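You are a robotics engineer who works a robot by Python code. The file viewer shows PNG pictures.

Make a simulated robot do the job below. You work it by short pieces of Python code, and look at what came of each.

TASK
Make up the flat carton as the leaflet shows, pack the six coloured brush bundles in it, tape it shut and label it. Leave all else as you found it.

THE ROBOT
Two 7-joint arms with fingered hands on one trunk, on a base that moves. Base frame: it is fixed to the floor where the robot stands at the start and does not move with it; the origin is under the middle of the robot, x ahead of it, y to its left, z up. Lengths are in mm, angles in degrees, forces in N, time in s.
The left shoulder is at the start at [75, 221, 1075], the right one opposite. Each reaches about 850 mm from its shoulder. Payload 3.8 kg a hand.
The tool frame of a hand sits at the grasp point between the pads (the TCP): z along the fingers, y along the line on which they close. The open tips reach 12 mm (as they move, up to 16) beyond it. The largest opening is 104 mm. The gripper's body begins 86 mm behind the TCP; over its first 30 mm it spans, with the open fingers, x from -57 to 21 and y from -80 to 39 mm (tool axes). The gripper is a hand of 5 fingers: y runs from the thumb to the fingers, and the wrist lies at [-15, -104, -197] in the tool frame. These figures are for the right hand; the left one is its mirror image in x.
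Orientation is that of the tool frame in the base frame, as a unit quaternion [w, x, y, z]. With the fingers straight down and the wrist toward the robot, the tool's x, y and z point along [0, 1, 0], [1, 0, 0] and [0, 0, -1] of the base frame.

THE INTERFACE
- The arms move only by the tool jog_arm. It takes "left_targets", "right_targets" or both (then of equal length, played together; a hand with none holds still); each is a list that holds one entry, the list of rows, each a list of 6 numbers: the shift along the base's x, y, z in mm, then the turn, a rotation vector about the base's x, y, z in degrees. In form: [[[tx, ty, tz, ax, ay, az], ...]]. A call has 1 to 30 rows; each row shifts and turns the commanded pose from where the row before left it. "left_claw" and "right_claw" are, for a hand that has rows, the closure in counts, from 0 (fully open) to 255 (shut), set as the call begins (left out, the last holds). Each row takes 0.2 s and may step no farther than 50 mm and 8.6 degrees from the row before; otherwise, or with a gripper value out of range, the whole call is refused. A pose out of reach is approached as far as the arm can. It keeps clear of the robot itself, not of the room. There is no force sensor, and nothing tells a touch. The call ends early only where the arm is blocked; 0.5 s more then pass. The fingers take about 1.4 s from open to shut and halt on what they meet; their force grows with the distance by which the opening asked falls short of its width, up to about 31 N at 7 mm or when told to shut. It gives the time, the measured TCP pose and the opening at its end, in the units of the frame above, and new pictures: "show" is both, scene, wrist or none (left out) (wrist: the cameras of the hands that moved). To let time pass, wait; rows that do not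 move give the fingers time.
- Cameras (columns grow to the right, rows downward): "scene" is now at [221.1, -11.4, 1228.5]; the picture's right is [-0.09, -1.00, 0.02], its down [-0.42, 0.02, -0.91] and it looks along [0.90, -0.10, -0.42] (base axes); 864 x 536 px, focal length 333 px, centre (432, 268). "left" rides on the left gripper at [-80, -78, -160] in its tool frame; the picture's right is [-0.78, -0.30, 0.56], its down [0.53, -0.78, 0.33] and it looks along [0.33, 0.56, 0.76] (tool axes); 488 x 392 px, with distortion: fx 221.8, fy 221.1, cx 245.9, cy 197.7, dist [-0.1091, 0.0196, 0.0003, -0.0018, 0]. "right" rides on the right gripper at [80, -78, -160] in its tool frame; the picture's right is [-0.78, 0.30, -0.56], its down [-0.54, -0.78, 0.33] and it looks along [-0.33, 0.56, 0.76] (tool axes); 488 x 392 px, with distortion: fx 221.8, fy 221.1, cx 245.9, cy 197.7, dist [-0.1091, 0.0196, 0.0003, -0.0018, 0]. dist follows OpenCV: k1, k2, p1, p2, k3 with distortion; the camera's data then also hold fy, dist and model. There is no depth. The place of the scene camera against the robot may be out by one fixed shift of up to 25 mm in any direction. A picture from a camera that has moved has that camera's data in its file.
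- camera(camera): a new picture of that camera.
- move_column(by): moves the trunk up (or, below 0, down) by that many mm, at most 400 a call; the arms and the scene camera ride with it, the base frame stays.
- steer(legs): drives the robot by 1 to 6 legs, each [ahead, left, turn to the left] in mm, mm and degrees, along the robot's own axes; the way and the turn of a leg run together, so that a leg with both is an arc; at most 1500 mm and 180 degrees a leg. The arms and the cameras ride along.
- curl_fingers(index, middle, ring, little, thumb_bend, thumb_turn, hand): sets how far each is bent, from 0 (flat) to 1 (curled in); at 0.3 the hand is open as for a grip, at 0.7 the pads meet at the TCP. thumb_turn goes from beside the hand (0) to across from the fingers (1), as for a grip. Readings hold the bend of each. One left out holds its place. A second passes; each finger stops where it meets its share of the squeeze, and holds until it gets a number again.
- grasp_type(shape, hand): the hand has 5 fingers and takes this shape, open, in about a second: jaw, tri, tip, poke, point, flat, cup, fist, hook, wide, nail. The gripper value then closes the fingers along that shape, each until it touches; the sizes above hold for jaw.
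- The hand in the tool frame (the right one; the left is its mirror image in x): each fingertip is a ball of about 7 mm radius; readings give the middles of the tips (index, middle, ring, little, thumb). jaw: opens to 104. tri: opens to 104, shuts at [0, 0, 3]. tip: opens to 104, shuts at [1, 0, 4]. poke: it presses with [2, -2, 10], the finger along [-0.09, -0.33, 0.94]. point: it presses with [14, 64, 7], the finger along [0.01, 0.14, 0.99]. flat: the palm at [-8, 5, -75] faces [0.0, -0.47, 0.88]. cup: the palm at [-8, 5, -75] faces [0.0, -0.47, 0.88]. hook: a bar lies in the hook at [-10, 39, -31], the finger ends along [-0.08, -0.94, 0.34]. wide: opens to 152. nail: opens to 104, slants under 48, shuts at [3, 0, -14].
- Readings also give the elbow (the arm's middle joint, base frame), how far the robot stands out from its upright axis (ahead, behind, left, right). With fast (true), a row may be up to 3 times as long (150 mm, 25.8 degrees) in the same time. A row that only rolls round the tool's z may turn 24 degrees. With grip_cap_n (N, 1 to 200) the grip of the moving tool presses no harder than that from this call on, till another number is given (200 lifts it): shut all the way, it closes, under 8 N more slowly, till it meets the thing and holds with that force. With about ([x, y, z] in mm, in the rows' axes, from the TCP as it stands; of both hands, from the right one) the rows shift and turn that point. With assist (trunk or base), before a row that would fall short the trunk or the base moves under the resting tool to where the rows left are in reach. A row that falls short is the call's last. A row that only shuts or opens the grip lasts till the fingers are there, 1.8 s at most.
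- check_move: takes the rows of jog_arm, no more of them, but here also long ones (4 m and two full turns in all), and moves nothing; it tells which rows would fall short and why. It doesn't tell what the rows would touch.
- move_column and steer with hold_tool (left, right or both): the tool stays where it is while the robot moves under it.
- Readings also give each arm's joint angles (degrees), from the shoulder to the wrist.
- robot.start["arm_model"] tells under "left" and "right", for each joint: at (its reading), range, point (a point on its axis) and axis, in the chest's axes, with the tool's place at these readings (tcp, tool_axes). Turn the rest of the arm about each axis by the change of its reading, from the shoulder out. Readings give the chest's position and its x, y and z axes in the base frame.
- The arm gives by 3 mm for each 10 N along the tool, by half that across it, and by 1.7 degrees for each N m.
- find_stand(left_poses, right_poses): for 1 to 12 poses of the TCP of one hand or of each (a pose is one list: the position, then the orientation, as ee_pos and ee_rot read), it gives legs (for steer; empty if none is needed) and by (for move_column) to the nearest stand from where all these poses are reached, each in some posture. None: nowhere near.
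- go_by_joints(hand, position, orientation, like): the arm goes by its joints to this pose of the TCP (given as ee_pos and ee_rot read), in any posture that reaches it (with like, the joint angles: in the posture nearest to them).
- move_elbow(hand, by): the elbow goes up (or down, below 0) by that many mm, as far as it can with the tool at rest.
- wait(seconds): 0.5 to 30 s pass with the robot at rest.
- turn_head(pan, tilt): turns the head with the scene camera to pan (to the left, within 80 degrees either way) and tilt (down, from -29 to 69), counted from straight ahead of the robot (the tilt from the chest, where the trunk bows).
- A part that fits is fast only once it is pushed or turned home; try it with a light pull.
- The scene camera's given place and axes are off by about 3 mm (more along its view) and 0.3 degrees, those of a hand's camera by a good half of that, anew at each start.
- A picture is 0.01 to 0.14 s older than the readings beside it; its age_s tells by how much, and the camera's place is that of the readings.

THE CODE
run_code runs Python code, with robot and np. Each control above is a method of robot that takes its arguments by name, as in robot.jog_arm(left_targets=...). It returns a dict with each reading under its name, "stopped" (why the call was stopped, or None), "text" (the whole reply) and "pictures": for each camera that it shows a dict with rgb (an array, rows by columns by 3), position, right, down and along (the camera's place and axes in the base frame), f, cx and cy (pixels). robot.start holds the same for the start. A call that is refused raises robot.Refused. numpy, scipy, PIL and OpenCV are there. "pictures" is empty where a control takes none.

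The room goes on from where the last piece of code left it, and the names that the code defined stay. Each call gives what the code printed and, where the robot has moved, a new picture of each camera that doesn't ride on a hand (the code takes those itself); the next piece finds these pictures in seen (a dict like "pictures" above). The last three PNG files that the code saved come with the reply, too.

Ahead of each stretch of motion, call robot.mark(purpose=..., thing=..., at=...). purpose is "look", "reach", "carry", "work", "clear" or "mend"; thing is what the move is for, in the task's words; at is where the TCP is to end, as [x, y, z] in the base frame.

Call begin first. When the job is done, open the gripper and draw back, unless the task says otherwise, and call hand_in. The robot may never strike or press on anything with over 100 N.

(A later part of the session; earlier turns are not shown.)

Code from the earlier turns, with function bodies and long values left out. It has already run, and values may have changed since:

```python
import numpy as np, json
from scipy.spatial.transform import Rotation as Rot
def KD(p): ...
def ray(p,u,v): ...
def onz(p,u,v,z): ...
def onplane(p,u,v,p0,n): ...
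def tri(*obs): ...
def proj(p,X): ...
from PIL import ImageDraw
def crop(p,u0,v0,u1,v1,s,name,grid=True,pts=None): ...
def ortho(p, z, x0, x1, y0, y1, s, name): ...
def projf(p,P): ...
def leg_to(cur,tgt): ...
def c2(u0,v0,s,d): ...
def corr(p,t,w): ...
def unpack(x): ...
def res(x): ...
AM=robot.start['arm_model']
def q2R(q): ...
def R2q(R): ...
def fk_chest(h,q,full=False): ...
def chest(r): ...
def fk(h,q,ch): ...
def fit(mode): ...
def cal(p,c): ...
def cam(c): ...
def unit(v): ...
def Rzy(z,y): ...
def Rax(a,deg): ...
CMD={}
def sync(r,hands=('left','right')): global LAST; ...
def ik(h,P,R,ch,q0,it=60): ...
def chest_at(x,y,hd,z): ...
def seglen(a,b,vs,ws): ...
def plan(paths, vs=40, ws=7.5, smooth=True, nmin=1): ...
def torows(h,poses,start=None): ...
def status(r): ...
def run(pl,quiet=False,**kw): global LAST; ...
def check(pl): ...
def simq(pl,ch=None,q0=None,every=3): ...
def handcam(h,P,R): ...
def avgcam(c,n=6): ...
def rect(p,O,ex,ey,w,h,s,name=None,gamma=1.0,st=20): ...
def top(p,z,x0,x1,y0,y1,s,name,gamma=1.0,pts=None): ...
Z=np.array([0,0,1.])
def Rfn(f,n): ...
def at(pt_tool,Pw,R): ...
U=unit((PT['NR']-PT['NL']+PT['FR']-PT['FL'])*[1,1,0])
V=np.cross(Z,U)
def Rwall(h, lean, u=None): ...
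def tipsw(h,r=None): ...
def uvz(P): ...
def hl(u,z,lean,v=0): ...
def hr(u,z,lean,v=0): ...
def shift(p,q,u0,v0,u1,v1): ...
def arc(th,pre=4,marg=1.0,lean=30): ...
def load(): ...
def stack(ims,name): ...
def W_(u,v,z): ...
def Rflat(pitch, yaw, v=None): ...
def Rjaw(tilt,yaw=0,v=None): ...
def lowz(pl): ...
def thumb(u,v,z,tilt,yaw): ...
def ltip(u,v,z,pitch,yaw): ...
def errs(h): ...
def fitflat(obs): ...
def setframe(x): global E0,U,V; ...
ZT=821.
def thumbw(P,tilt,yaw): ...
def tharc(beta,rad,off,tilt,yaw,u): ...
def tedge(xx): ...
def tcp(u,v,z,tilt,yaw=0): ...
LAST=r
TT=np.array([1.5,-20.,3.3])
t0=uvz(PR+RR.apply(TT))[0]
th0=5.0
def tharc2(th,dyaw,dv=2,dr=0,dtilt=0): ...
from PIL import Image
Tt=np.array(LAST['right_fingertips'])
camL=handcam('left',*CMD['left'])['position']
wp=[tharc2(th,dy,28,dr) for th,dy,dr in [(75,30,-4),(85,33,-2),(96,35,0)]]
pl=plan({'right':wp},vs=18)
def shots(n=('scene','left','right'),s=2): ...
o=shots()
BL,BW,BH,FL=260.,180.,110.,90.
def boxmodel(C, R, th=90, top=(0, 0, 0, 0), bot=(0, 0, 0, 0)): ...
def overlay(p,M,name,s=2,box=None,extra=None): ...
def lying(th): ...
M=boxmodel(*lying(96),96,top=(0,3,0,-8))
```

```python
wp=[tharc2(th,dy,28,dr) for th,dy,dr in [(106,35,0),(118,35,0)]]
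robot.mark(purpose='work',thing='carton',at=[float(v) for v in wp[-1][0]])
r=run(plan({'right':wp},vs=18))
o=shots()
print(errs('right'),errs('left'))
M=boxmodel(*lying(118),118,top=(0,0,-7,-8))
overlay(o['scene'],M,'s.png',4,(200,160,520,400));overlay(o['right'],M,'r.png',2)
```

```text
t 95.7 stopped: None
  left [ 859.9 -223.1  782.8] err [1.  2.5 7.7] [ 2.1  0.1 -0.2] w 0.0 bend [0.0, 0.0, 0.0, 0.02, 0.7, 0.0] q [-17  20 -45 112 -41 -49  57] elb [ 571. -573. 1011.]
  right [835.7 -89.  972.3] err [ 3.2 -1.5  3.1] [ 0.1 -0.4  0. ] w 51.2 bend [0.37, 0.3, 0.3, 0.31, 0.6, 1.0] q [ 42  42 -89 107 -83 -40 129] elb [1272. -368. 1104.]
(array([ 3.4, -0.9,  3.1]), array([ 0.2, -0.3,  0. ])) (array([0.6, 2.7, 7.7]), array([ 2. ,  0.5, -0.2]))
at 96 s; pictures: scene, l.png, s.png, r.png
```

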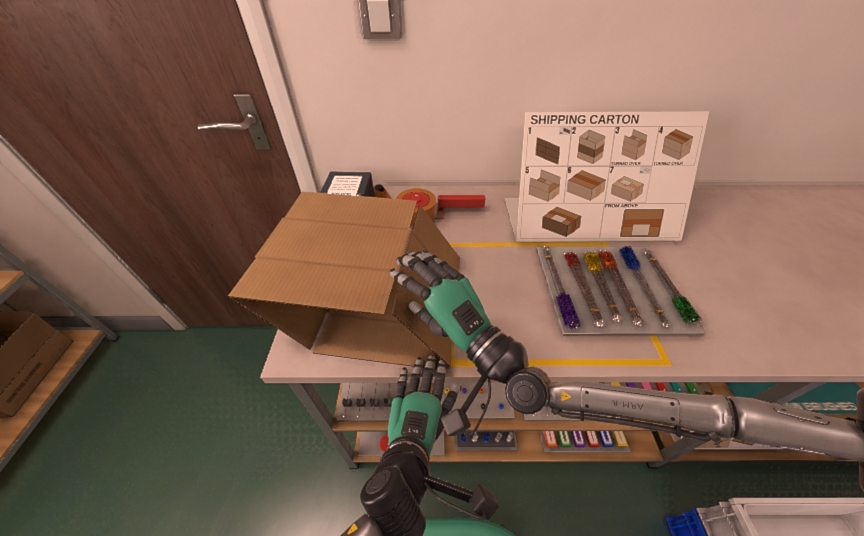

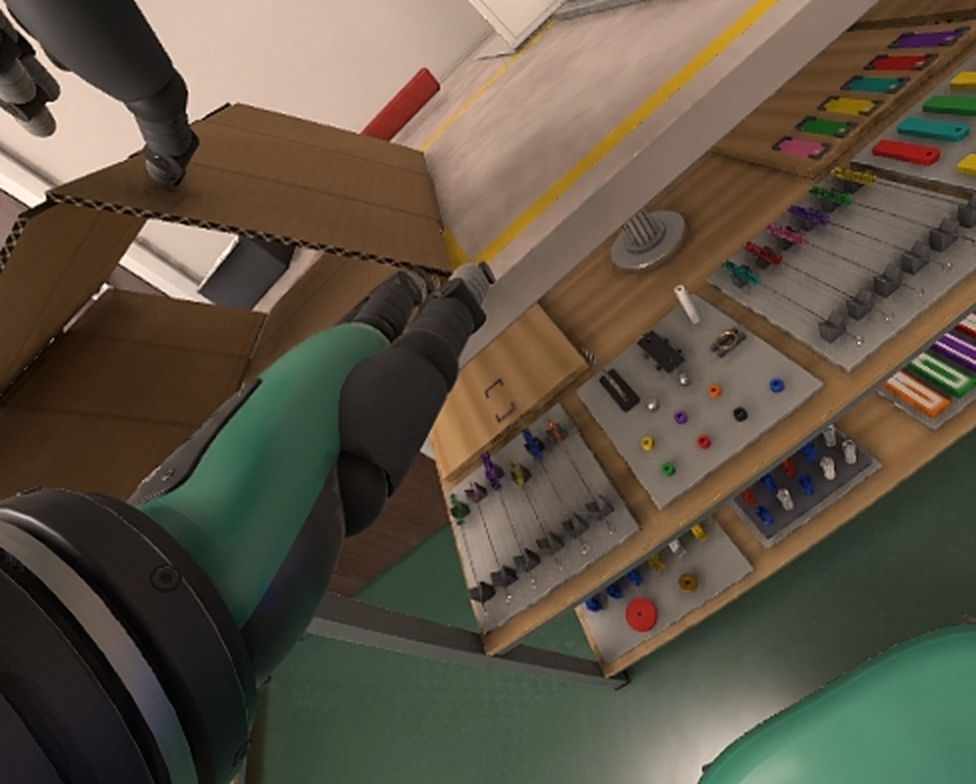

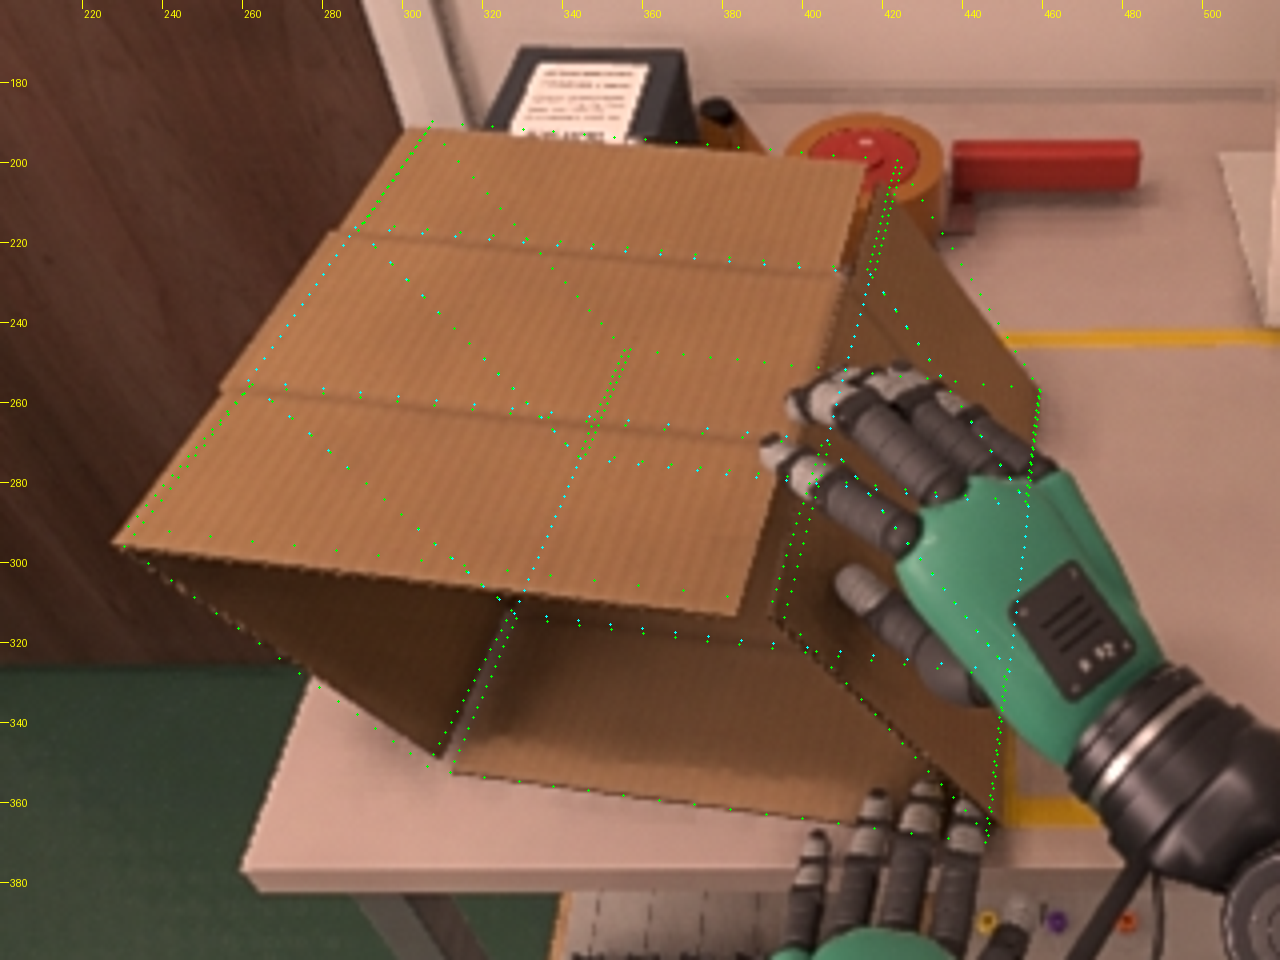

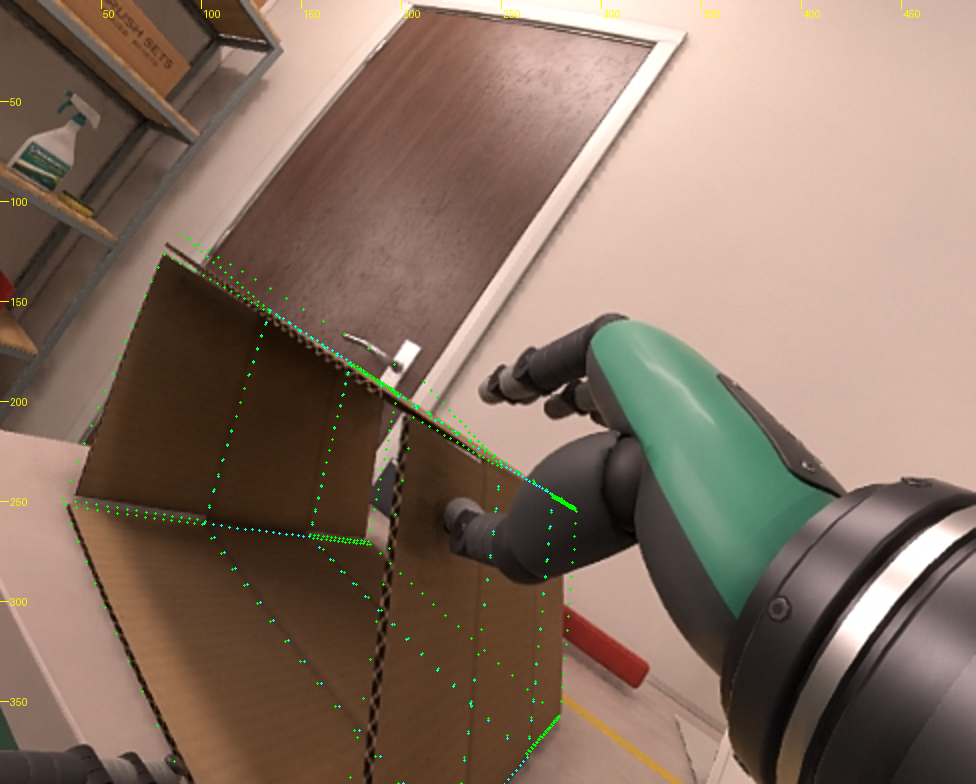

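```python
wp=[tharc2(th,dy,28,dr) for th,dy,dr in [(105,35,0),(92,35,0)]]
robot.mark(purpose='work',thing='carton',at=[float(v) for v in wp[-1][0]])
r=run(plan({'right':wp},vs=18))
o=shots()
print(errs('right'),errs('left'))
M=boxmodel(*lying(105),105,top=(0,0,0,0))
overlay(o['scene'],M,'s.png',4,(200,160,520,400));overlay(o['right'],M,'r.png',2)
```

```text
t 97.1 stopped: None
  left [ 860.4 -223.2  783.3] err [1.5 2.4 8.2] [ 2.1 -0.1 -0.2] w 0.0 bend [0.0, 0.0, 0.0, 0.02, 0.7, 0.0] q [-17  20 -45 112 -41 -49  57] elb [ 571. -576. 1009.]
  right [896.9 -98.5 991.3] err [ 1.8 -0.3  5.4] [ 0.1 -0.3 -0.1] w 51.1 bend [0.37, 0.3, 0.3, 0.31, 0.6, 1.0] q [ 42  54 -88 115 -88 -38 136] elb [1317. -396. 1135.]
(array([ 1.8, -0. ,  5.4]), array([ 0.2, -0.3, -0.1])) (array([1.1, 2.7, 8.2]), array([ 2.1,  0.2, -0.2]))
at 97 s; pictures: scene, l.png, s.png, r.png
```

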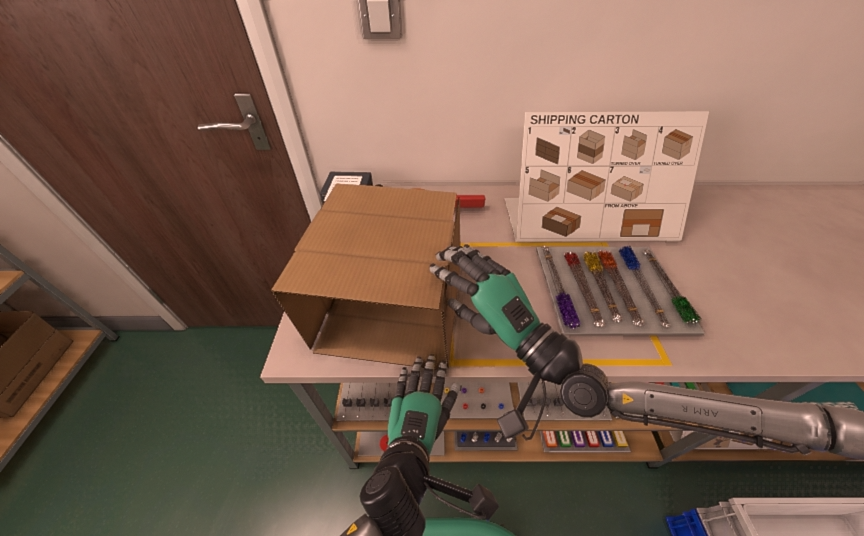

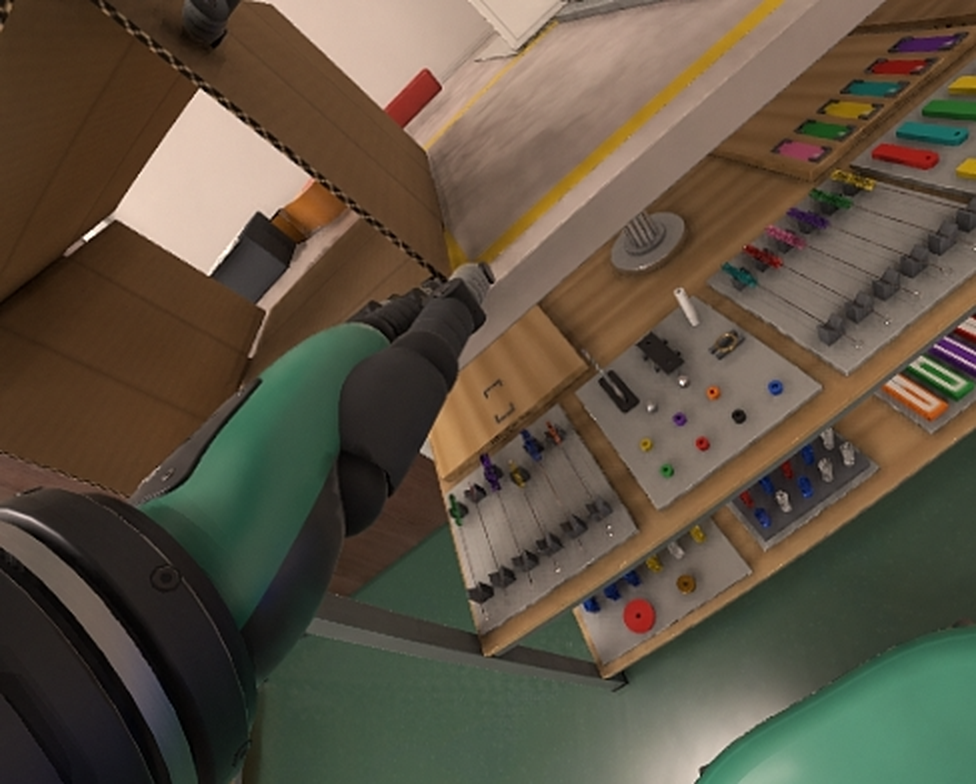

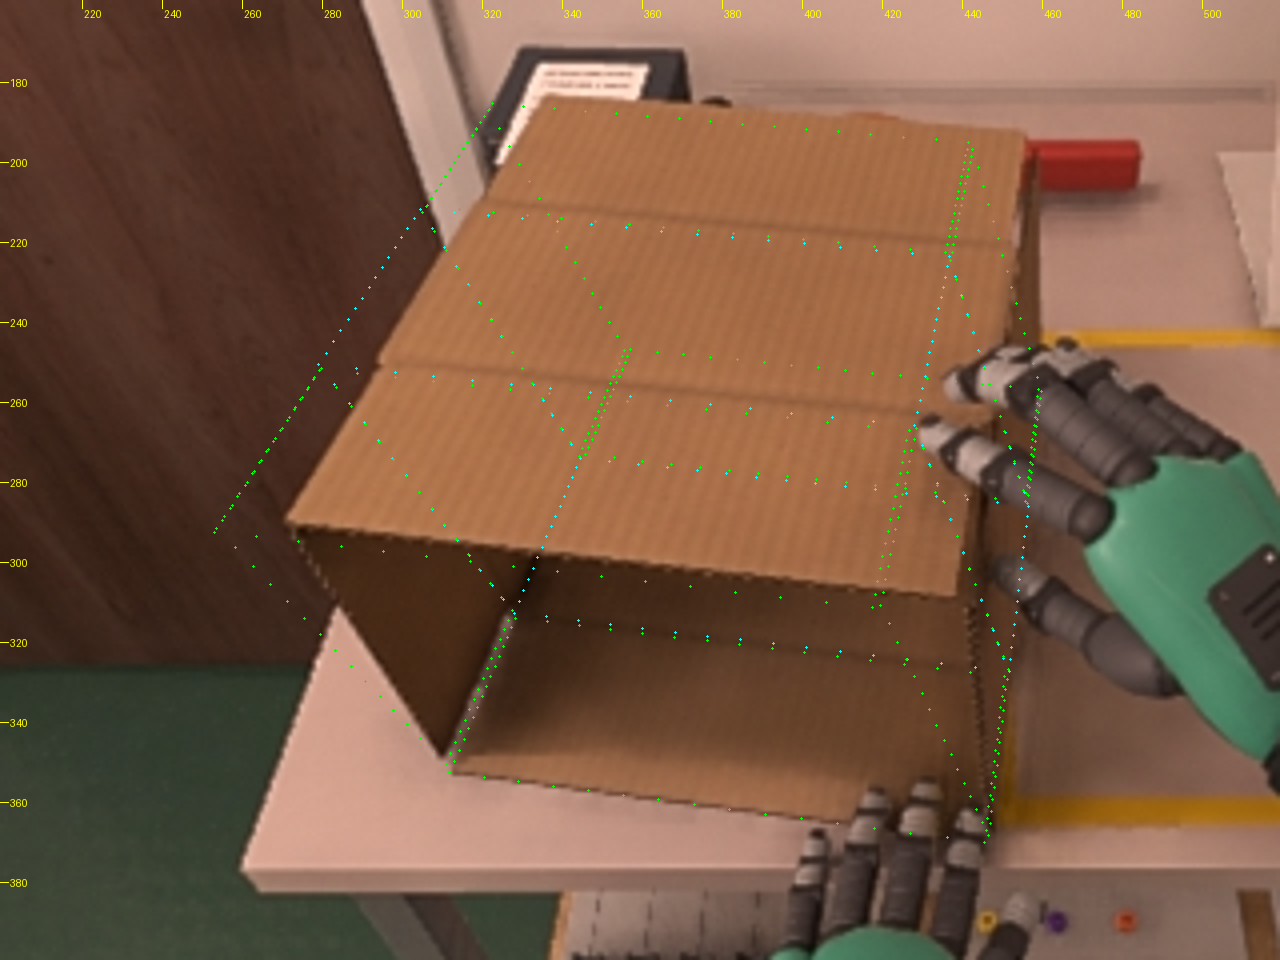

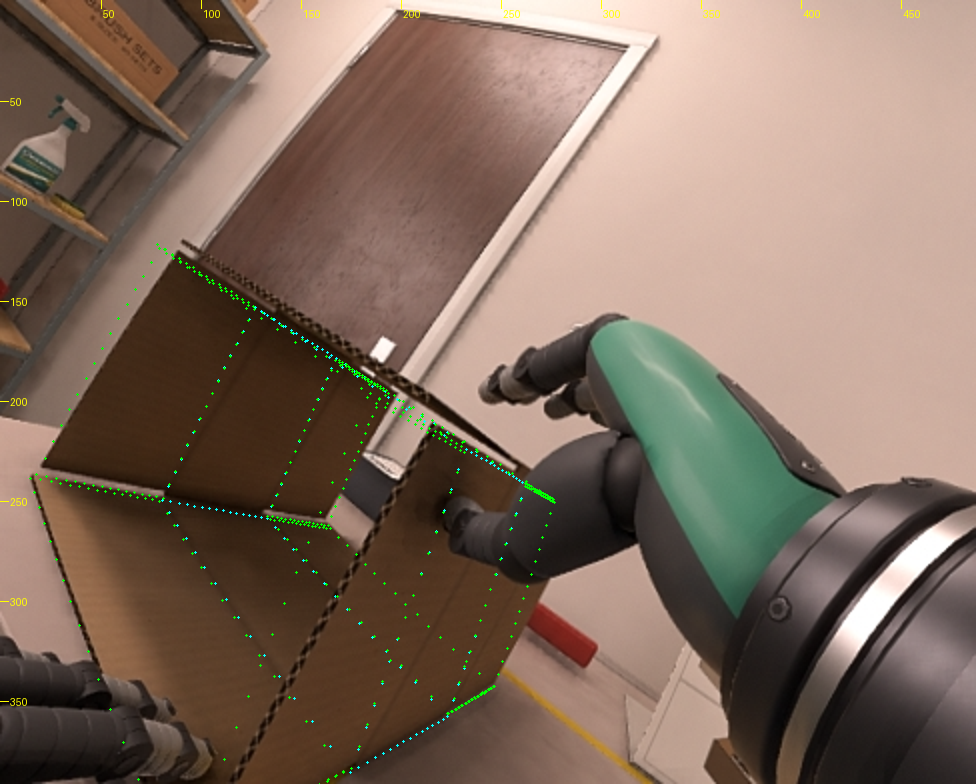

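```python
wp=[tharc2(th,dy,28,dr) for th,dy,dr in [(76,33,0)]]
robot.mark(purpose='work',thing='carton',at=[float(v) for v in wp[-1][0]])
r=run(plan({'right':wp},vs=18))
o=shots()
print(errs('right'),errs('left'))
M=boxmodel(*lying(80),80,top=(0,0,0,0))
overlay(o['scene'],M,'s.png',4,(240,160,560,400));overlay(o['right'],M,'r.png',2)
```

```text
t 98.2 stopped: None
  left [ 860.5 -222.4  782.9] err [1.6 3.2 7.8] [ 2.1 -0.1 -0.2] w 0.0 bend [0.0, 0.0, 0.0, 0.02, 0.7, 0.0] q [-17  20 -45 112 -41 -49  57] elb [ 571. -576. 1009.]
  right [ 937.1 -106.5  985.8] err [ 1.9 -1.7  4.3] [-0.1 -0.2  0.2] w 51.1 bend [0.37, 0.3, 0.3, 0.31, 0.6, 1.0] q [ 41  60 -89 116 -92 -41 141] elb [1339. -412. 1151.]
(array([ 2.2, -1.4,  4.3]), array([-0.1, -0.3,  0.2])) (array([1.1, 3.5, 7.8]), array([ 2.1,  0.2, -0.2]))
at 98 s; pictures: scene, l.png, s.png, r.png
```

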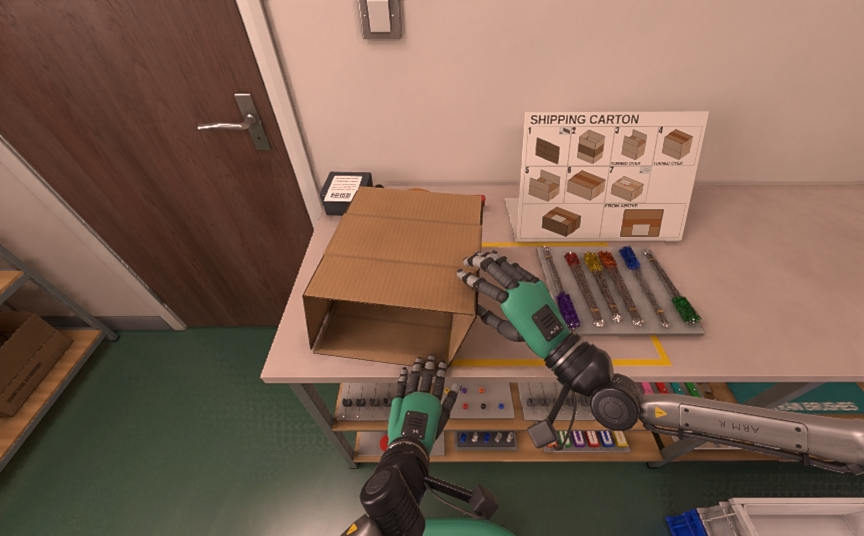

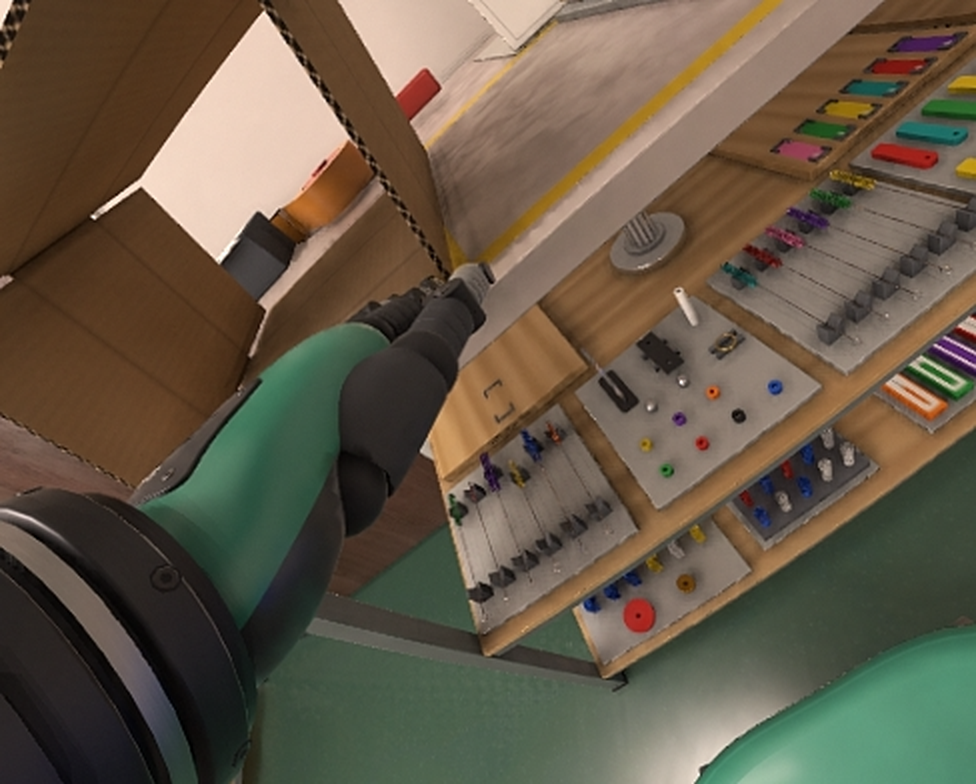

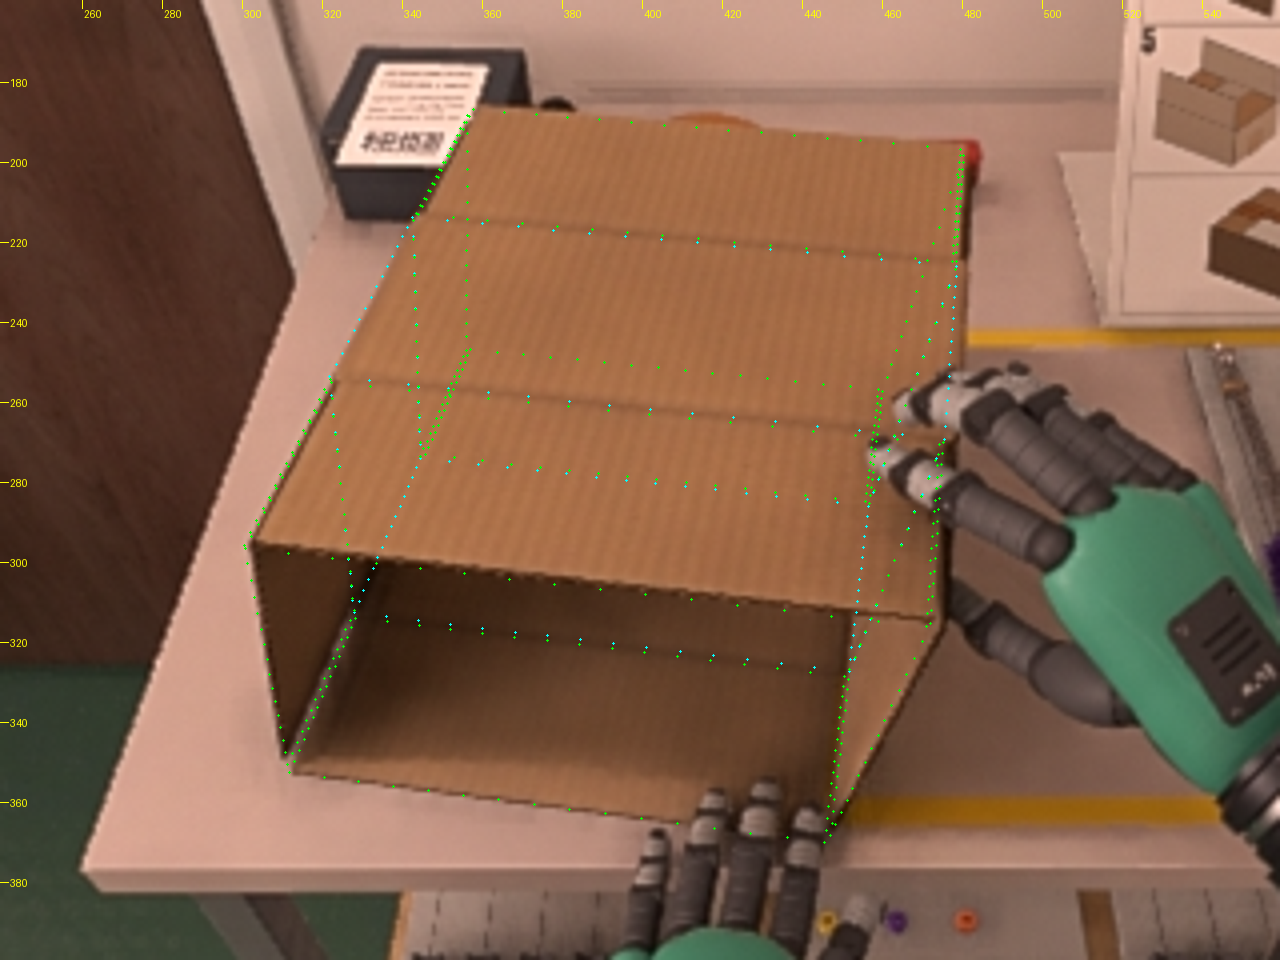

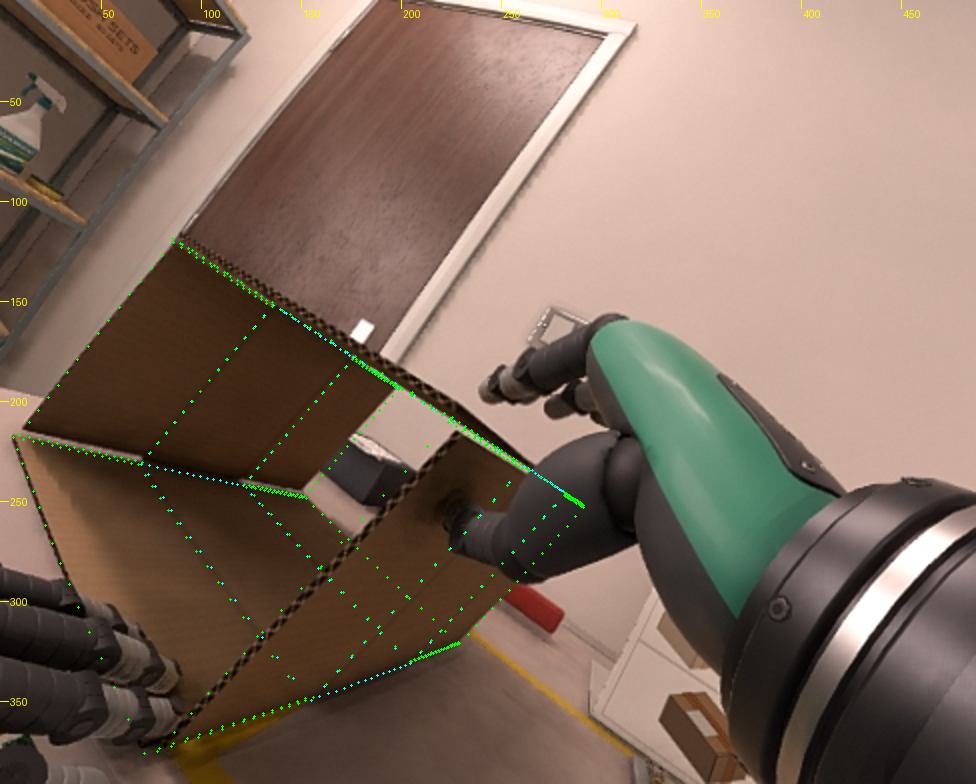

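```python
def handpts(h,tips=None):
    # rough balls (tool frame) for fingers, palm, wrist, camera
    s=1 if h=='right' else -1;T=np.array(LAST[h+'_fingertips'] if tips is None else tips,float);out=[]
    K=np.array([[12,18,-68],[-10,22,-66],[-30,18,-68],[-48,10,-74]],float)*[s,1,1]
    for i in range(4):
        L_=[88,95,88,72][i];d=T[i]-K[i];dl=np.linalg.norm(d);bul=np.sqrt(max(0,L_**2-dl**2))/2*0.9
        nb=unit(np.cross([1,0,0],d));nb=nb if nb[1]-nb[2]>0 else -nb
        for t in(0,.25,.5,.75,1): out.append((K[i]+d*t+nb*bul*4*t*(1-t),11-4*t,'f%d'%i))
    B=np.array([8*s,-38,-108.]);d=T[4]-B
    for t,rad in((0,20),(.3,19),(.55,15),(.8,10),(1,7)): out.append((B+d*t+np.array([0,-14,0])*4*t*(1-t),rad,'th'))
    for x in(5,-38):
        for c in([0,-3,-92],[0,-35,-118]): out.append((np.array(c,float)+[x*s,0,0],19,'palm'))
    out+= [(np.array([-15*s,-65,-152.]),42,'cuff'),(np.array([-15*s,-104,-197.]),48,'wrist'),(np.array([80*s,-78,-160.]),30,'cam')]
    return np.array([o_[0] for o_ in out]),np.array([o_[1] for o_ in out]),[o_[2] for o_ in out]
def qdist(Q,P):
    e1=Q[1]-Q[0];e2=Q[3]-Q[0];l1=np.linalg.norm(e1);l2=np.linalg.norm(e2);e1=e1/l1;e2=e2/l2;d=P-Q[0]
    c=Q[0]+np.clip(d@e1,0,l1)[:,None]*e1+np.clip(d@e2,0,l2)[:,None]*e2
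    return np.linalg.norm(P-c,axis=1)-1.5
def clear(h,P,R,M,tips=None):
    c,rad,nm=handpts(h,tips);w=R.apply(c)+P;o_={}
    D=np.array([qdist(Q,w)-rad for Q in M.values()]);ks=list(M)
    for n in dict.fromkeys(nm):
        idx=[i for i,x in enumerate(nm) if x==n];sub=D[:,idx];j=np.unravel_index(sub.argmin(),sub.shape);o_[n]=(int(round(sub.min())),ks[j[0]])
    o_['bench']=int((w[:,2]-rad-ZT)[w[:,1]>-200].min()) if (w[:,1]>-200).any() else None
    return o_
def wallR(th,r_,v,off):   # point off the right wall of the lying tube
    a=np.radians(th);return W_(260+r_*np.cos(a)+off*np.sin(a),v,1.5+r_*np.sin(a)-off*np.cos(a))
def wallL(th,r_,v,off):
    a=np.radians(th);return W_(r_*np.cos(a)-off*np.sin(a),v,1.5+r_*np.sin(a)+off*np.cos(a))
def Rclaw(h,th,back=0,up=0,cant=0):
    a=np.radians(th);n=np.sin(a)*U-np.cos(a)*Z;s=1 if h=='right' else -1
    R=Rzy(-s*n,V)
    return R*Rax([0,0,1],-s*up)*Rax([1,0,0],-back)*Rax([0,1,0],s*cant)
Tt=np.array(LAST['right_fingertips']);TT2=Tt[4]
print(Tt, uvz(tipsw('right')))
bias=np.array(LAST['right_ee_pos'])-CMD['right'][0];print(bias)
keys=[(86,140,-104,Rclaw('right',86,28,52)),(94,128,-85,Rclaw('right',94,24,22)),(102,116,-58,Rclaw('right',102,10,5,3)),(108,112,-42,Rclaw('right',108,-2,0,6))]
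wp=[at(TT2,wallR(th,r_,v,7.5)-[1.5,-1,3.5],R) for th,r_,v,R in keys]
pl=plan({'right':wp},vs=22,ws=7)
for i,(P,R) in enumerate(pl['right']):
    t=uvz(R.apply(TT2)+P+[1.5,-1,3.5])[0];th=np.degrees(np.arctan2(t[2]-1.5,t[0]-260)+np.arcsin(7.5/np.hypot(t[2]-1.5,t[0]-260)))
    print(i,t,round(th),clear('right',P+[1.5,-1,3.5],R,boxmodel(*lying(th),th)))
simq(pl,every=2);check(pl)
```

```text
[[  7.8  45.3   6. ]
 [-11.   57.7   5.8]
 [-28.8  58.4   2. ]
 [-43.7  56.8 -17.7]
 [  1.9 -19.1   1.5]] [[ 267.9  -88.7  200.9]
 [ 276.   -70.7  211.8]
 [ 290.1  -59.5  214.3]
 [ 313.3  -60.5  222.9]
 [ 298.8 -108.6  147.5]]
[ 1.9 -1.7  4.3]
0 [ 296.4 -108.1  146.2] 79 {'f0': (16, 't2'), 'f1': (25, 't2'), 'f2': (26, 't2'), 'f3': (38, 'w2'), 'th': (-1, 't1'), 'palm': (47, 't1'), 'cuff': (100, 't1'), 'wrist': (150, 't1'), 'cam': (123, 't2'), 'bench': 132}
1 [ 294.6 -108.2  145.7] 79 {'f0': (17, 't2'), 'f1': (25, 't2'), 'f2': (25, 'w1'), 'f3': (38, 'w1'), 'th': (-1, 't1'), 'palm': (51, 't1'), 'cuff': (105, 't1'), 'wrist': (154, 't1'), 'cam': (125, 't2'), 'bench': 128}
2 [ 292.6 -108.1  145.1] 80 {'f0': (18, 't2'), 'f1': (24, 't2'), 'f2': (23, 'w1'), 'f3': (38, 'w1'), 'th': (-1, 't1'), 'palm': (56, 't1'), 'cuff': (109, 't1'), 'wrist': (157, 't1'), 'cam': (128, 't2'), 'bench': 124}
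3 [ 290.6 -107.9  144.5] 81 {'f0': (17, 't2'), 'f1': (23, 't2'), 'f2': (23, 'w1'), 'f3': (39, 'w1'), 'th': (-1, 't1'), 'palm': (61, 't1'), 'cuff': (111, 't1'), 'wrist': (157, 't1'), 'cam': (131, 't2'), 'bench': 119}
4 [ 288.6 -107.7  143.8] 82 {'f0': (17, 't2'), 'f1': (23, 't2'), 'f2': (23, 'w2'), 'f3': (40, 'w1'), 'th': (-1, 't1'), 'palm': (66, 't1'), 'cuff': (112, 't1'), 'wrist': (155, 't1'), 'cam': (132, 't1'), 'bench': 107}
5 [ 286.5 -107.3  143.2] 82 {'f0': (17, 't2'), 'f1': (23, 'w1'), 'f2': (24, 'w1'), 'f3': (42, 'w1'), 'th': (-1, 't1'), 'palm': (71, 't1'), 'cuff': (111, 't1'), 'wrist': (151, 't1'), 'cam': (133, 't1'), 'bench': 94}
6 [ 284.5 -106.8  142.6] 83 {'f0': (18, 't2'), 'f1': (23, 'w2'), 'f2': (25, 'w1'), 'f3': (45, 'w1'), 'th': (-1, 't1'), 'palm': (75, 't1'), 'cuff': (108, 't1'), 'wrist': (145, 't1'), 'cam': (134, 't1'), 'bench': 40}
7 [ 282.5 -106.2  142. ] 84 {'f0': (20, 't2'), 'f1': (25, 'w1'), 'f2': (27, 'w1'), 'f3': (47, 'w1'), 'th': (-1, 't1'), 'palm': (77, 't1'), 'cuff': (102, 't1'), 'wrist': (136, 't1'), 'cam': (133, 't1'), 'bench': 26}
8 [ 280.5 -105.5  141.5] 85 {'f0': (22, 't1'), 'f1': (27, 'w1'), 'f2': (30, 'w1'), 'f3': (50, 'w1'), 'th': (-1, 't1'), 'palm': (79, 't1'), 'cuff': (95, 't1'), 'wrist': (125, 't1'), 'cam': (131, 't1'), 'bench': 13}
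9 [ 278.6 -104.7  141. ] 85 {'f0': (25, 't1'), 'f1': (30, 'w1'), 'f2': (33, 'w1'), 'f3': (51, 'w1'), 'th': (-1, 't1'), 'palm': (78, 't1'), 'cuff': (87, 't1'), 'wrist': (113, 't1'), 'cam': (129, 't1'), 'bench': 0}
10 [ 277.1 -103.9  140.4] 86 {'f0': (27, 't1'), 'f1': (31, 'w2'), 'f2': (35, 'w1'), 'f3': (51, 'w1'), 'th': (-1, 't1'), 'palm': (77, 't1'), 'cuff': (80, 't1'), 'wrist': (104, 't1'), 'cam': (127, 't1'), 'bench': -6}
11 [ 274.9 -102.1  138.8] 87 {'f0': (24, 't1'), 'f1': (30, 'w1'), 'f2': (34, 'w1'), 'f3': (51, 'w1'), 'th': (-1, 't1'), 'palm': (78, 't1'), 'cuff': (84, 't1'), 'wrist': (112, 't1'), 'cam': (130, 't1'), 'bench': 3}
12 [271.1 -98.5 136.5] 88 {'f0': (23, 't1'), 'f1': (29, 'w1'), 'f2': (33, 'w1'), 'f3': (50, 'w1'), 'th': (-1, 't1'), 'palm': (78, 't1'), 'cuff': (86, 't1'), 'wrist': (117, 't1'), 'cam': (129, 't1'), 'bench': 13}
13 [266.2 -93.6 133.9] 91 {'f0': (22, 'w1'), 'f1': (28, 'w1'), 'f2': (32, 'w1'), 'f3': (49, 'w1'), 'th': (-1, 't1'), 'palm': (78, 't1'), 'cuff': (87, 't1'), 'wrist': (121, 't1'), 'cam': (127, 't1'), 'bench': 24}
14 [261.1 -88.  131.2] 93 {'f0': (22, 'w1'), 'f1': (27, 'w1'), 'f2': (31, 'w1'), 'f3': (48, 'w1'), 'th': (-1, 't1'), 'palm': (79, 't1'), 'cuff': (88, 't1'), 'wrist': (123, 't1'), 'cam': (124, 't1'), 'bench': 35}
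15 [256.8 -82.2 128.1] 95 {'f0': (19, 'w1'), 'f1': (24, 'w1'), 'f2': (28, 'w1'), 'f3': (45, 'w1'), 'th': (-1, 't1'), 'palm': (79, 't1'), 'cuff': (91, 't1'), 'wrist': (127, 't1'), 'cam': (122, 't1'), 'bench': 46}
16 [252.6 -74.7 124.2] 97 {'f0': (15, 'w1'), 'f1': (19, 'w1'), 'f2': (22, 'w1'), 'f3': (40, 'w1'), 'th': (-1, 't1'), 'palm': (80, 't1'), 'cuff': (96, 't1'), 'wrist': (131, 't1'), 'cam': (122, 't1'), 'bench': 55}
17 [248.1 -66.3 120.1] 99 {'f0': (11, 'w1'), 'f1': (13, 'w1'), 'f2': (16, 'w1'), 'f3': (35, 'w1'), 'th': (-1, 't1'), 'palm': (80, 't1'), 'cuff': (101, 't1'), 'wrist': (135, 't1'), 'cam': (124, 't1'), 'bench': 64}
18 [243.1 -57.9 116.5] 102 {'f0': (6, 'w1'), 'f1': (7, 'w1'), 'f2': (10, 'w1'), 'f3': (29, 'w1'), 'th': (-1, 't1'), 'palm': (80, 'w1'), 'cuff': (106, 't1'), 'wrist': (140, 't1'), 'cam': (129, 't1'), 'bench': 69}
19 [238.1 -50.  113.2] 105 {'f0': (0, 'w1'), 'f1': (-1, 'w1'), 'f2': (2, 'w1'), 'f3': (20, 'w1'), 'th': (-1, 'w1'), 'palm': (78, 'w1'), 'cuff': (112, 't1'), 'wrist': (148, 't1'), 'cam': (139, 't1'), 'bench': 68}
20 [232.5 -42.  110.3] 108 {'f0': (-7, 'w1'), 'f1': (-8, 'w1'), 'f2': (-7, 'w1'), 'f3': (11, 'w1'), 'th': (-1, 'w1'), 'palm': (75, 'w1'), 'cuff': (116, 't1'), 'wrist': (156, 't1'), 'cam': (147, 't1'), 'bench': 61}
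right 0 [  41   58  -91  111 -100  -46  154] 0.0 elb [1331. -410. 1144.]
right 2 [  60   51 -116  103  -98  -66  170] 0.0 elb [1310. -356. 1163.]
right 3 [  67   44 -129  101  -90  -78  170] 15.0 elb [1288. -324. 1174.]
right 4 [  64   43 -126  100  -90  -82  170] 31.7 elb [1281. -326. 1159.]
right 5 [  60   41 -123   99  -90  -84  170] 48.6 elb [1275. -329. 1146.]
right 6 [  57   40 -120   99  -90  -87  170] 65.9 elb [1269. -333. 1134.]
right 7 [  54   39 -118   98  -90  -89  170] 83.3 elb [1262. -337. 1122.]
right 8 [  51   37 -115   98  -90  -91  170] 100.9 elb [1256. -341. 1111.]
right 9 [  48   36 -112   98  -90  -92  170] 118.6 elb [1250. -346. 1101.]
right 10 [  42   36 -105  100  -90  -89  170] 131.0 elb [1251. -363. 1087.]
right 11 [ 23  40 -78 107 -90 -67 170] 123.3 elb [1263. -430. 1058.]
right 12 [  0  33 -48 111 -90 -38 170] 110.2 elb [1237. -509. 1025.]
right 13 [-10  22 -30 111 -90 -16 170] 92.8 elb [1190. -551. 1007.]
right 14 [-12  15 -23 109 -90  -5 170] 73.5 elb [1158. -562.  999.]
right 16 [-11  -8  -3  91 -63  33 131] 0.0 elb [1051. -548.  994.]
right 18 [ -3   9 -16  92 -76  19 162] 0.0 elb [1134. -513.  992.]
right 20 [ 18  30 -43  85 -55  12 170] 0.0 elb [1227. -425. 1037.]
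21 rows; right hand would fall short: row 4, 5, 6, 7, 8, 9, 10, 11, 12, 13, 14, 15, 16, 17, 18, 19, 20, 21 (row 4: joint 7 at its end (1 is at the shoulder); short by 1.0 mm and 5.0 degrees; another posture of the arm reaches the last pose; with assist the robot looks for a place from which the rows are in reach)
right fingertips at the last pose, as now bent (base frame): [[891.0, 28.0, 935.0], [896.0, 39.0, 917.0], [903.0, 38.0, 900.0], [925.0, 33.0, 891.0], [887.0, -37.0, 931.0]]
at 98 s; pictures: scene
```

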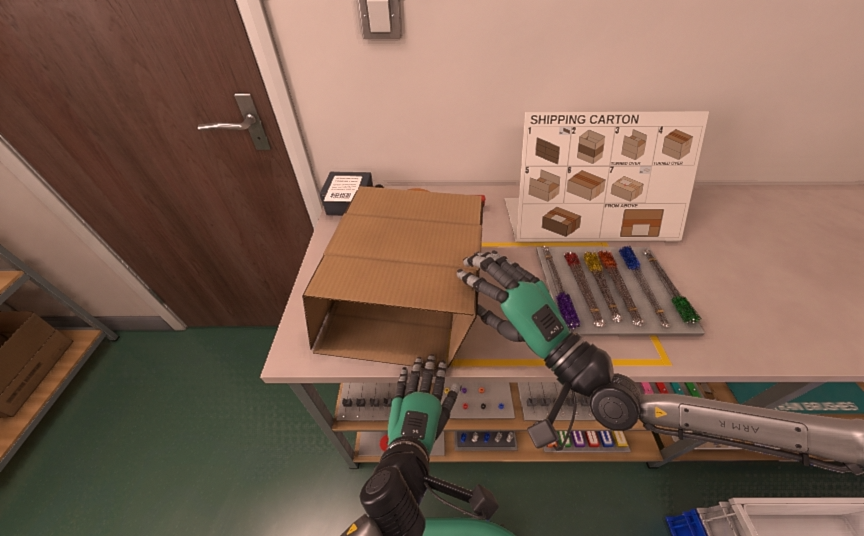

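```python
ch=chest(LAST)
for h in('left','right'):
    q=np.array(LAST[h+'_joint angles']);p,r_,pts,axs=fk(h,q,ch)
    print(h,'axis7 in tool',r_.T@axs[6],'wrist in tool',r_.T@(pts[5]-p),'shoulder',pts[1],'elbow',pts[3],'wrist',pts[5])
def sols(h,P,R,ch,n=40,seed=0):
    rs=np.random.RandomState(seed);rng=np.array(AM[h]['range']);o_=[]
    for i in range(n):
        q,e=ik(h,P,R,ch,rs.uniform(rng[:,0],rng[:,1])*[.6,.6,.7,1,1,.5,1])
        if e<1: o_.append(np.concatenate([q,fk(h,q,ch)[2][3]]))
    o_.sort(key=lambda x:x[-1]);return np.array(o_)
P,R=at(TT2,wallR(90,112,-42,7.5),Rclaw('right',90,-2,0,6));print(np.round(sols('right',P,R,ch,24)).astype(int))
C0,RB0=lying(90)
def moved(P,R,C1,Rd): return C1+Rd.apply(P-C0),Rd*R
for a in(45,90):
    P1,R1=moved(P,R,np.array([830,0,821+(175 if a==45 else 148.)]),Rax(Z,15*a/90)*Rax(U,-a));print(a,P1);print(np.round(sols('right',P1,R1,ch,24)).astype(int))
```

```text
left axis7 in tool [-0.  -0.6 -0.8] wrist in tool [  15.  -104.5 -197.3] shoulder [ 654.2 -506.3 1282.8] elbow [ 570.6 -575.5 1010.1] wrist [ 818.1 -367.1  948.9]
right axis7 in tool [-0.   0.6  0.8] wrist in tool [ -15.  -104.5 -197.2] shoulder [1096.3 -517.7 1282.7] elbow [1337.6 -415.7 1150.6] wrist [1085.1 -273.2  994.4]
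[[   5    0   -1   74  108  -49  -17 1100 -469  993]
 [   6   -3    4   74  102  -52  -16 1082 -468  994]
 [   6   -4    5   74  101  -53  -15 1079 -468  994]
 [   6   -4    5   74  101  -53  -15 1079 -468  994]
 [   6    8  -10   74  120  -43  -21 1132 -467  996]
 [   7  -13   16   74   89  -61  -15 1040 -460 1000]
 [   8  -15   19   74   86  -63  -15 1029 -456 1004]
 [  11  -21   27   74   78  -68  -16 1006 -446 1013]
 [  13   24  -34   74  -21   32  140 1203 -443 1020]
 [  20   32  -49   74    6   31  123 1233 -420 1042]
 [  21   32  -51   74    9   31  121 1236 -416 1045]
 [  24   34  -57   74 -162  -32  -64 1243 -408 1054]
 [  26   35  -60   74 -157  -32  -67 1247 -402 1059]
 [  29   36  -65   74 -151  -33  -71 1251 -395 1066]
 [  32   37  -69   74   35   35  105 1255 -387 1073]
 [  35   38  -75   74   42   36  102 1258 -378 1082]]
45 [ 968.    -7.2 1026.3]
[[  14    3    6   94   64  -75   67 1118 -428 1004]
 [  13    6    4   94 -113   72 -112 1133 -430 1005]
 [  16   -7   15   94   56  -82   62 1073 -419 1007]
 [  13   12   -1   94   72  -67   70 1159 -432 1009]
 [  13   12   -1   94   72  -67   70 1159 -432 1009]
 [  16  -10   17   94   53  -85   60 1058 -415 1010]
 [  13   16   -4   94 -105   64 -109 1175 -433 1013]
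 [  16   28  -15   94   85  -53   73 1229 -429 1036]
 [  16   29  -16   94   86  -52   73 1232 -429 1038]
 [  20   37  -26   94   94  -44   73 1265 -422 1062]
 [  22   40  -29   94  -82   41 -107 1275 -418 1072]
 [  22   41  -30   94  -81   41 -108 1278 -417 1075]
 [  24   43  -34   94  102  -38   72 1287 -413 1085]
 [  25   43  -35   94  -78   38 -108 1288 -413 1087]
 [  28   46  -40   94  107  -35   70 1297 -408 1099]
 [  40   53  -58   94  -57   26 -118 1318 -391 1139]
 [  48   56  -68   94  -45   22 -125 1325 -381 1160]
 [  48   56  -69   94  -45   22 -125 1325 -380 1160]
 [  53   57  -76   94  -36   20 -131 1328 -374 1174]
 [  79   56 -109   94   14   18 -170 1327 -343 1233]
 [  81   55 -112   94 -162  -18    7 1326 -341 1237]
 [  92   52 -126   94   41   21  170 1317 -325 1265]]
90 [965.6  32.8 991.9]
[[  41    3    6   58   54 -100   92 1120 -310 1077]
 [  41    6    2   58 -121   99  -87 1131 -311 1077]
 [  41    7   -2   58   62  -97   94 1139 -312 1078]
 [  42   13  -10   58 -109   93  -84 1160 -313 1082]
 [  42   13  -12   58   73  -92   96 1163 -313 1083]
 [  45   -8   27   58   31 -108   84 1072 -300 1088]
 [  44   20  -24   58   84  -86   97 1189 -313 1094]
 [  46   23  -30   58  -89   83  -83 1201 -311 1102]
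 [  51   29  -46   58  -76   76  -84 1225 -306 1125]
 [  52   30  -48   58  106  -75   96 1227 -305 1128]
 [  52   30  -49   58  -73   75  -84 1229 -305 1130]
 [  57  -21   59   58   -5 -111   68 1021 -277 1133]
 [  56   33  -59   58  116  -71   95 1238 -300 1146]
 [  57   33  -59   58  -64   71  -86 1239 -300 1147]
 [  62   35  -71   58  126  -67   92 1246 -294 1166]
 [  64   35  -74   58  -52   66  -89 1248 -293 1170]
 [  69   36  -85   58  -43   63  -92 1251 -287 1188]
 [  71   36  -88   58  -40   63  -93 1251 -285 1194]
 [  73   36  -92   58  -36   61  -94 1251 -282 1201]
 [  85   34 -117   58  -13   58 -104 1243 -267 1240]
 [  85   34 -117   58  -13   58 -104 1242 -267 1241]
 [  87  -21  121   58  118   97 -134 1022 -236 1245]]
at 98 s; pictures: none, as the robot has not moved
```

```python
JAW={'right':np.array([[6,59,3],[-11,59,4],[-28,60,0],[-43,57,-19],[0,-60,2.]])};JAW['left']=JAW['right']*[-1,1,1]
def Rcl(h,th,a,b):
    t=np.radians(th);n=np.sin(t)*U-np.cos(t)*Z;w=np.cos(t)*U+np.sin(t)*Z;s=1 if h=='right' else -1
    a=np.radians(a);b=np.radians(b)
    y=np.sin(a)*V+np.cos(a)*w;e=np.cos(a)*V-np.sin(a)*w
    R=Rzy(-s*n*np.cos(b)+e*np.sin(b),y)
    d=R.apply(JAW[h][0]-JAW[h][4]);k=np.degrees(np.arcsin(d@(s*n)/np.linalg.norm(d)))
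    return Rax(unit(np.cross(s*n,d)),k)*R   # thumb and index level on the wall
def grasp(h,th,a,b,off=7.,r_=92,v=0):
    mid=(JAW[h][0]+JAW[h][4])/2
    return at(mid,(wallR if h=='right' else wallL)(th,r_,v,off),Rcl(h,th,a,b))
def standup(g,Cend,yaw,n=6):
    o_=[]
    for i in range(1,n+1):
        f=i/n;al=np.radians(90*f);zc=148*np.sin(al)+92*np.cos(al)+(14 if i<n else 0)
        C1=np.array([*(C0[:2]+(np.array(Cend)-C0[:2])*f),ZT+zc]);o_.append(moved(*g,C1,Rax(Z,yaw*f)*Rax(U,-90*f)))
    return o_
def rawcheck(paths):
    r=robot.check_move(**{h+'_targets':[torows(h,paths[h])] for h in paths});t=r['text'];return t[:t.find('fingertips at')-6][:420]
for a,b in[(42,45),(30,45),(30,52),(45,55),(55,50)]:
    g=grasp('right',90,a,b);print(a,b,np.round(uvz(g[1].apply(JAW['right'])+g[0])[[0,1,4]]).tolist(),clear('right',*g,boxmodel(*lying(90)),JAW['right']))
    for Cend,yaw in[((830,-20),0),((830,-20),20)]:
        print('   ',yaw,rawcheck({'right':[grasp('right',106,a,b),g]+standup(g,Cend,yaw)}))
```

```text
42 45 [[267.0, 39.0, 139.0], [278.0, 48.0, 130.0], [267.0, -39.0, 48.0]] {'f0': (-1, 'w1'), 'f1': (10, 'w1'), 'f2': (25, 'w1'), 'f3': (49, 'w1'), 'th': (-2, 'w1'), 'palm': (52, 'w1'), 'cuff': (83, 't1'), 'wrist': (109, 't1'), 'cam': (41, 't1'), 'bench': 41}
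    0 every row is in reach

    20 every row is in reach

30 45 [[267.0, 28.0, 146.0], [278.0, 39.0, 139.0], [267.0, -28.0, 41.0]] {'f0': (-1, 'w1'), 'f1': (10, 'w1'), 'f2': (25, 'w1'), 'f3': (49, 'w1'), 'th': (-1, 'w1'), 'palm': (52, 't1'), 'cuff': (83, 't1'), 'wrist': (108, 't1'), 'cam': (45, 't1'), 'bench': 14}
    0 every row is in reach

    20 right hand would fall short: row 8 (row 8: joint 3, 7 at its end (1 is at the shoulder); short by 23.0 mm and 13.0 degrees; another posture of the arm reaches the last pose; with assist the robot looks for a place from which the rows are in reach)

30 52 [[267.0, 29.0, 146.0], [280.0, 38.0, 140.0], [267.0, -29.0, 41.0]] {'f0': (-1, 'w1'), 'f1': (11, 'w1'), 'f2': (27, 'w1'), 'f3': (51, 'w1'), 'th': (-1, 'w1'), 'palm': (43, 't1'), 'cuff': (70, 't1'), 'wrist': (95, 't1'), 'cam': (32, 't1'), 'bench': 34}
    0 every row is in reach

    20 every row is in reach

45 55 [[267.0, 41.0, 137.0], [280.0, 48.0, 129.0], [267.0, -41.0, 50.0]] {'f0': (-1, 'w1'), 'f1': (12, 'w1'), 'f2': (28, 'w1'), 'f3': (51, 'w1'), 'th': (-1, 'w1'), 'palm': (39, 't1'), 'cuff': (64, 't1'), 'wrist': (88, 't1'), 'cam': (18, 't1'), 'bench': 43}
    0 every row is in reach

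    20 every row is in reach

55 50 [[267.0, 48.0, 129.0], [279.0, 54.0, 119.0], [267.0, -48.0, 58.0]] {'f0': (-1, 'w1'), 'f1': (11, 'w1'), 'f2': (26, 'b1'), 'f3': (50, 'w1'), 'th': (-2, 'w1'), 'palm': (46, 'w1'), 'cuff': (74, 't1'), 'wrist': (97, 't1'), 'cam': (23, 't1'), 'bench': 51}
    0 every row is in reach

    20 every row is in reach
at 98 s; pictures: scene
```

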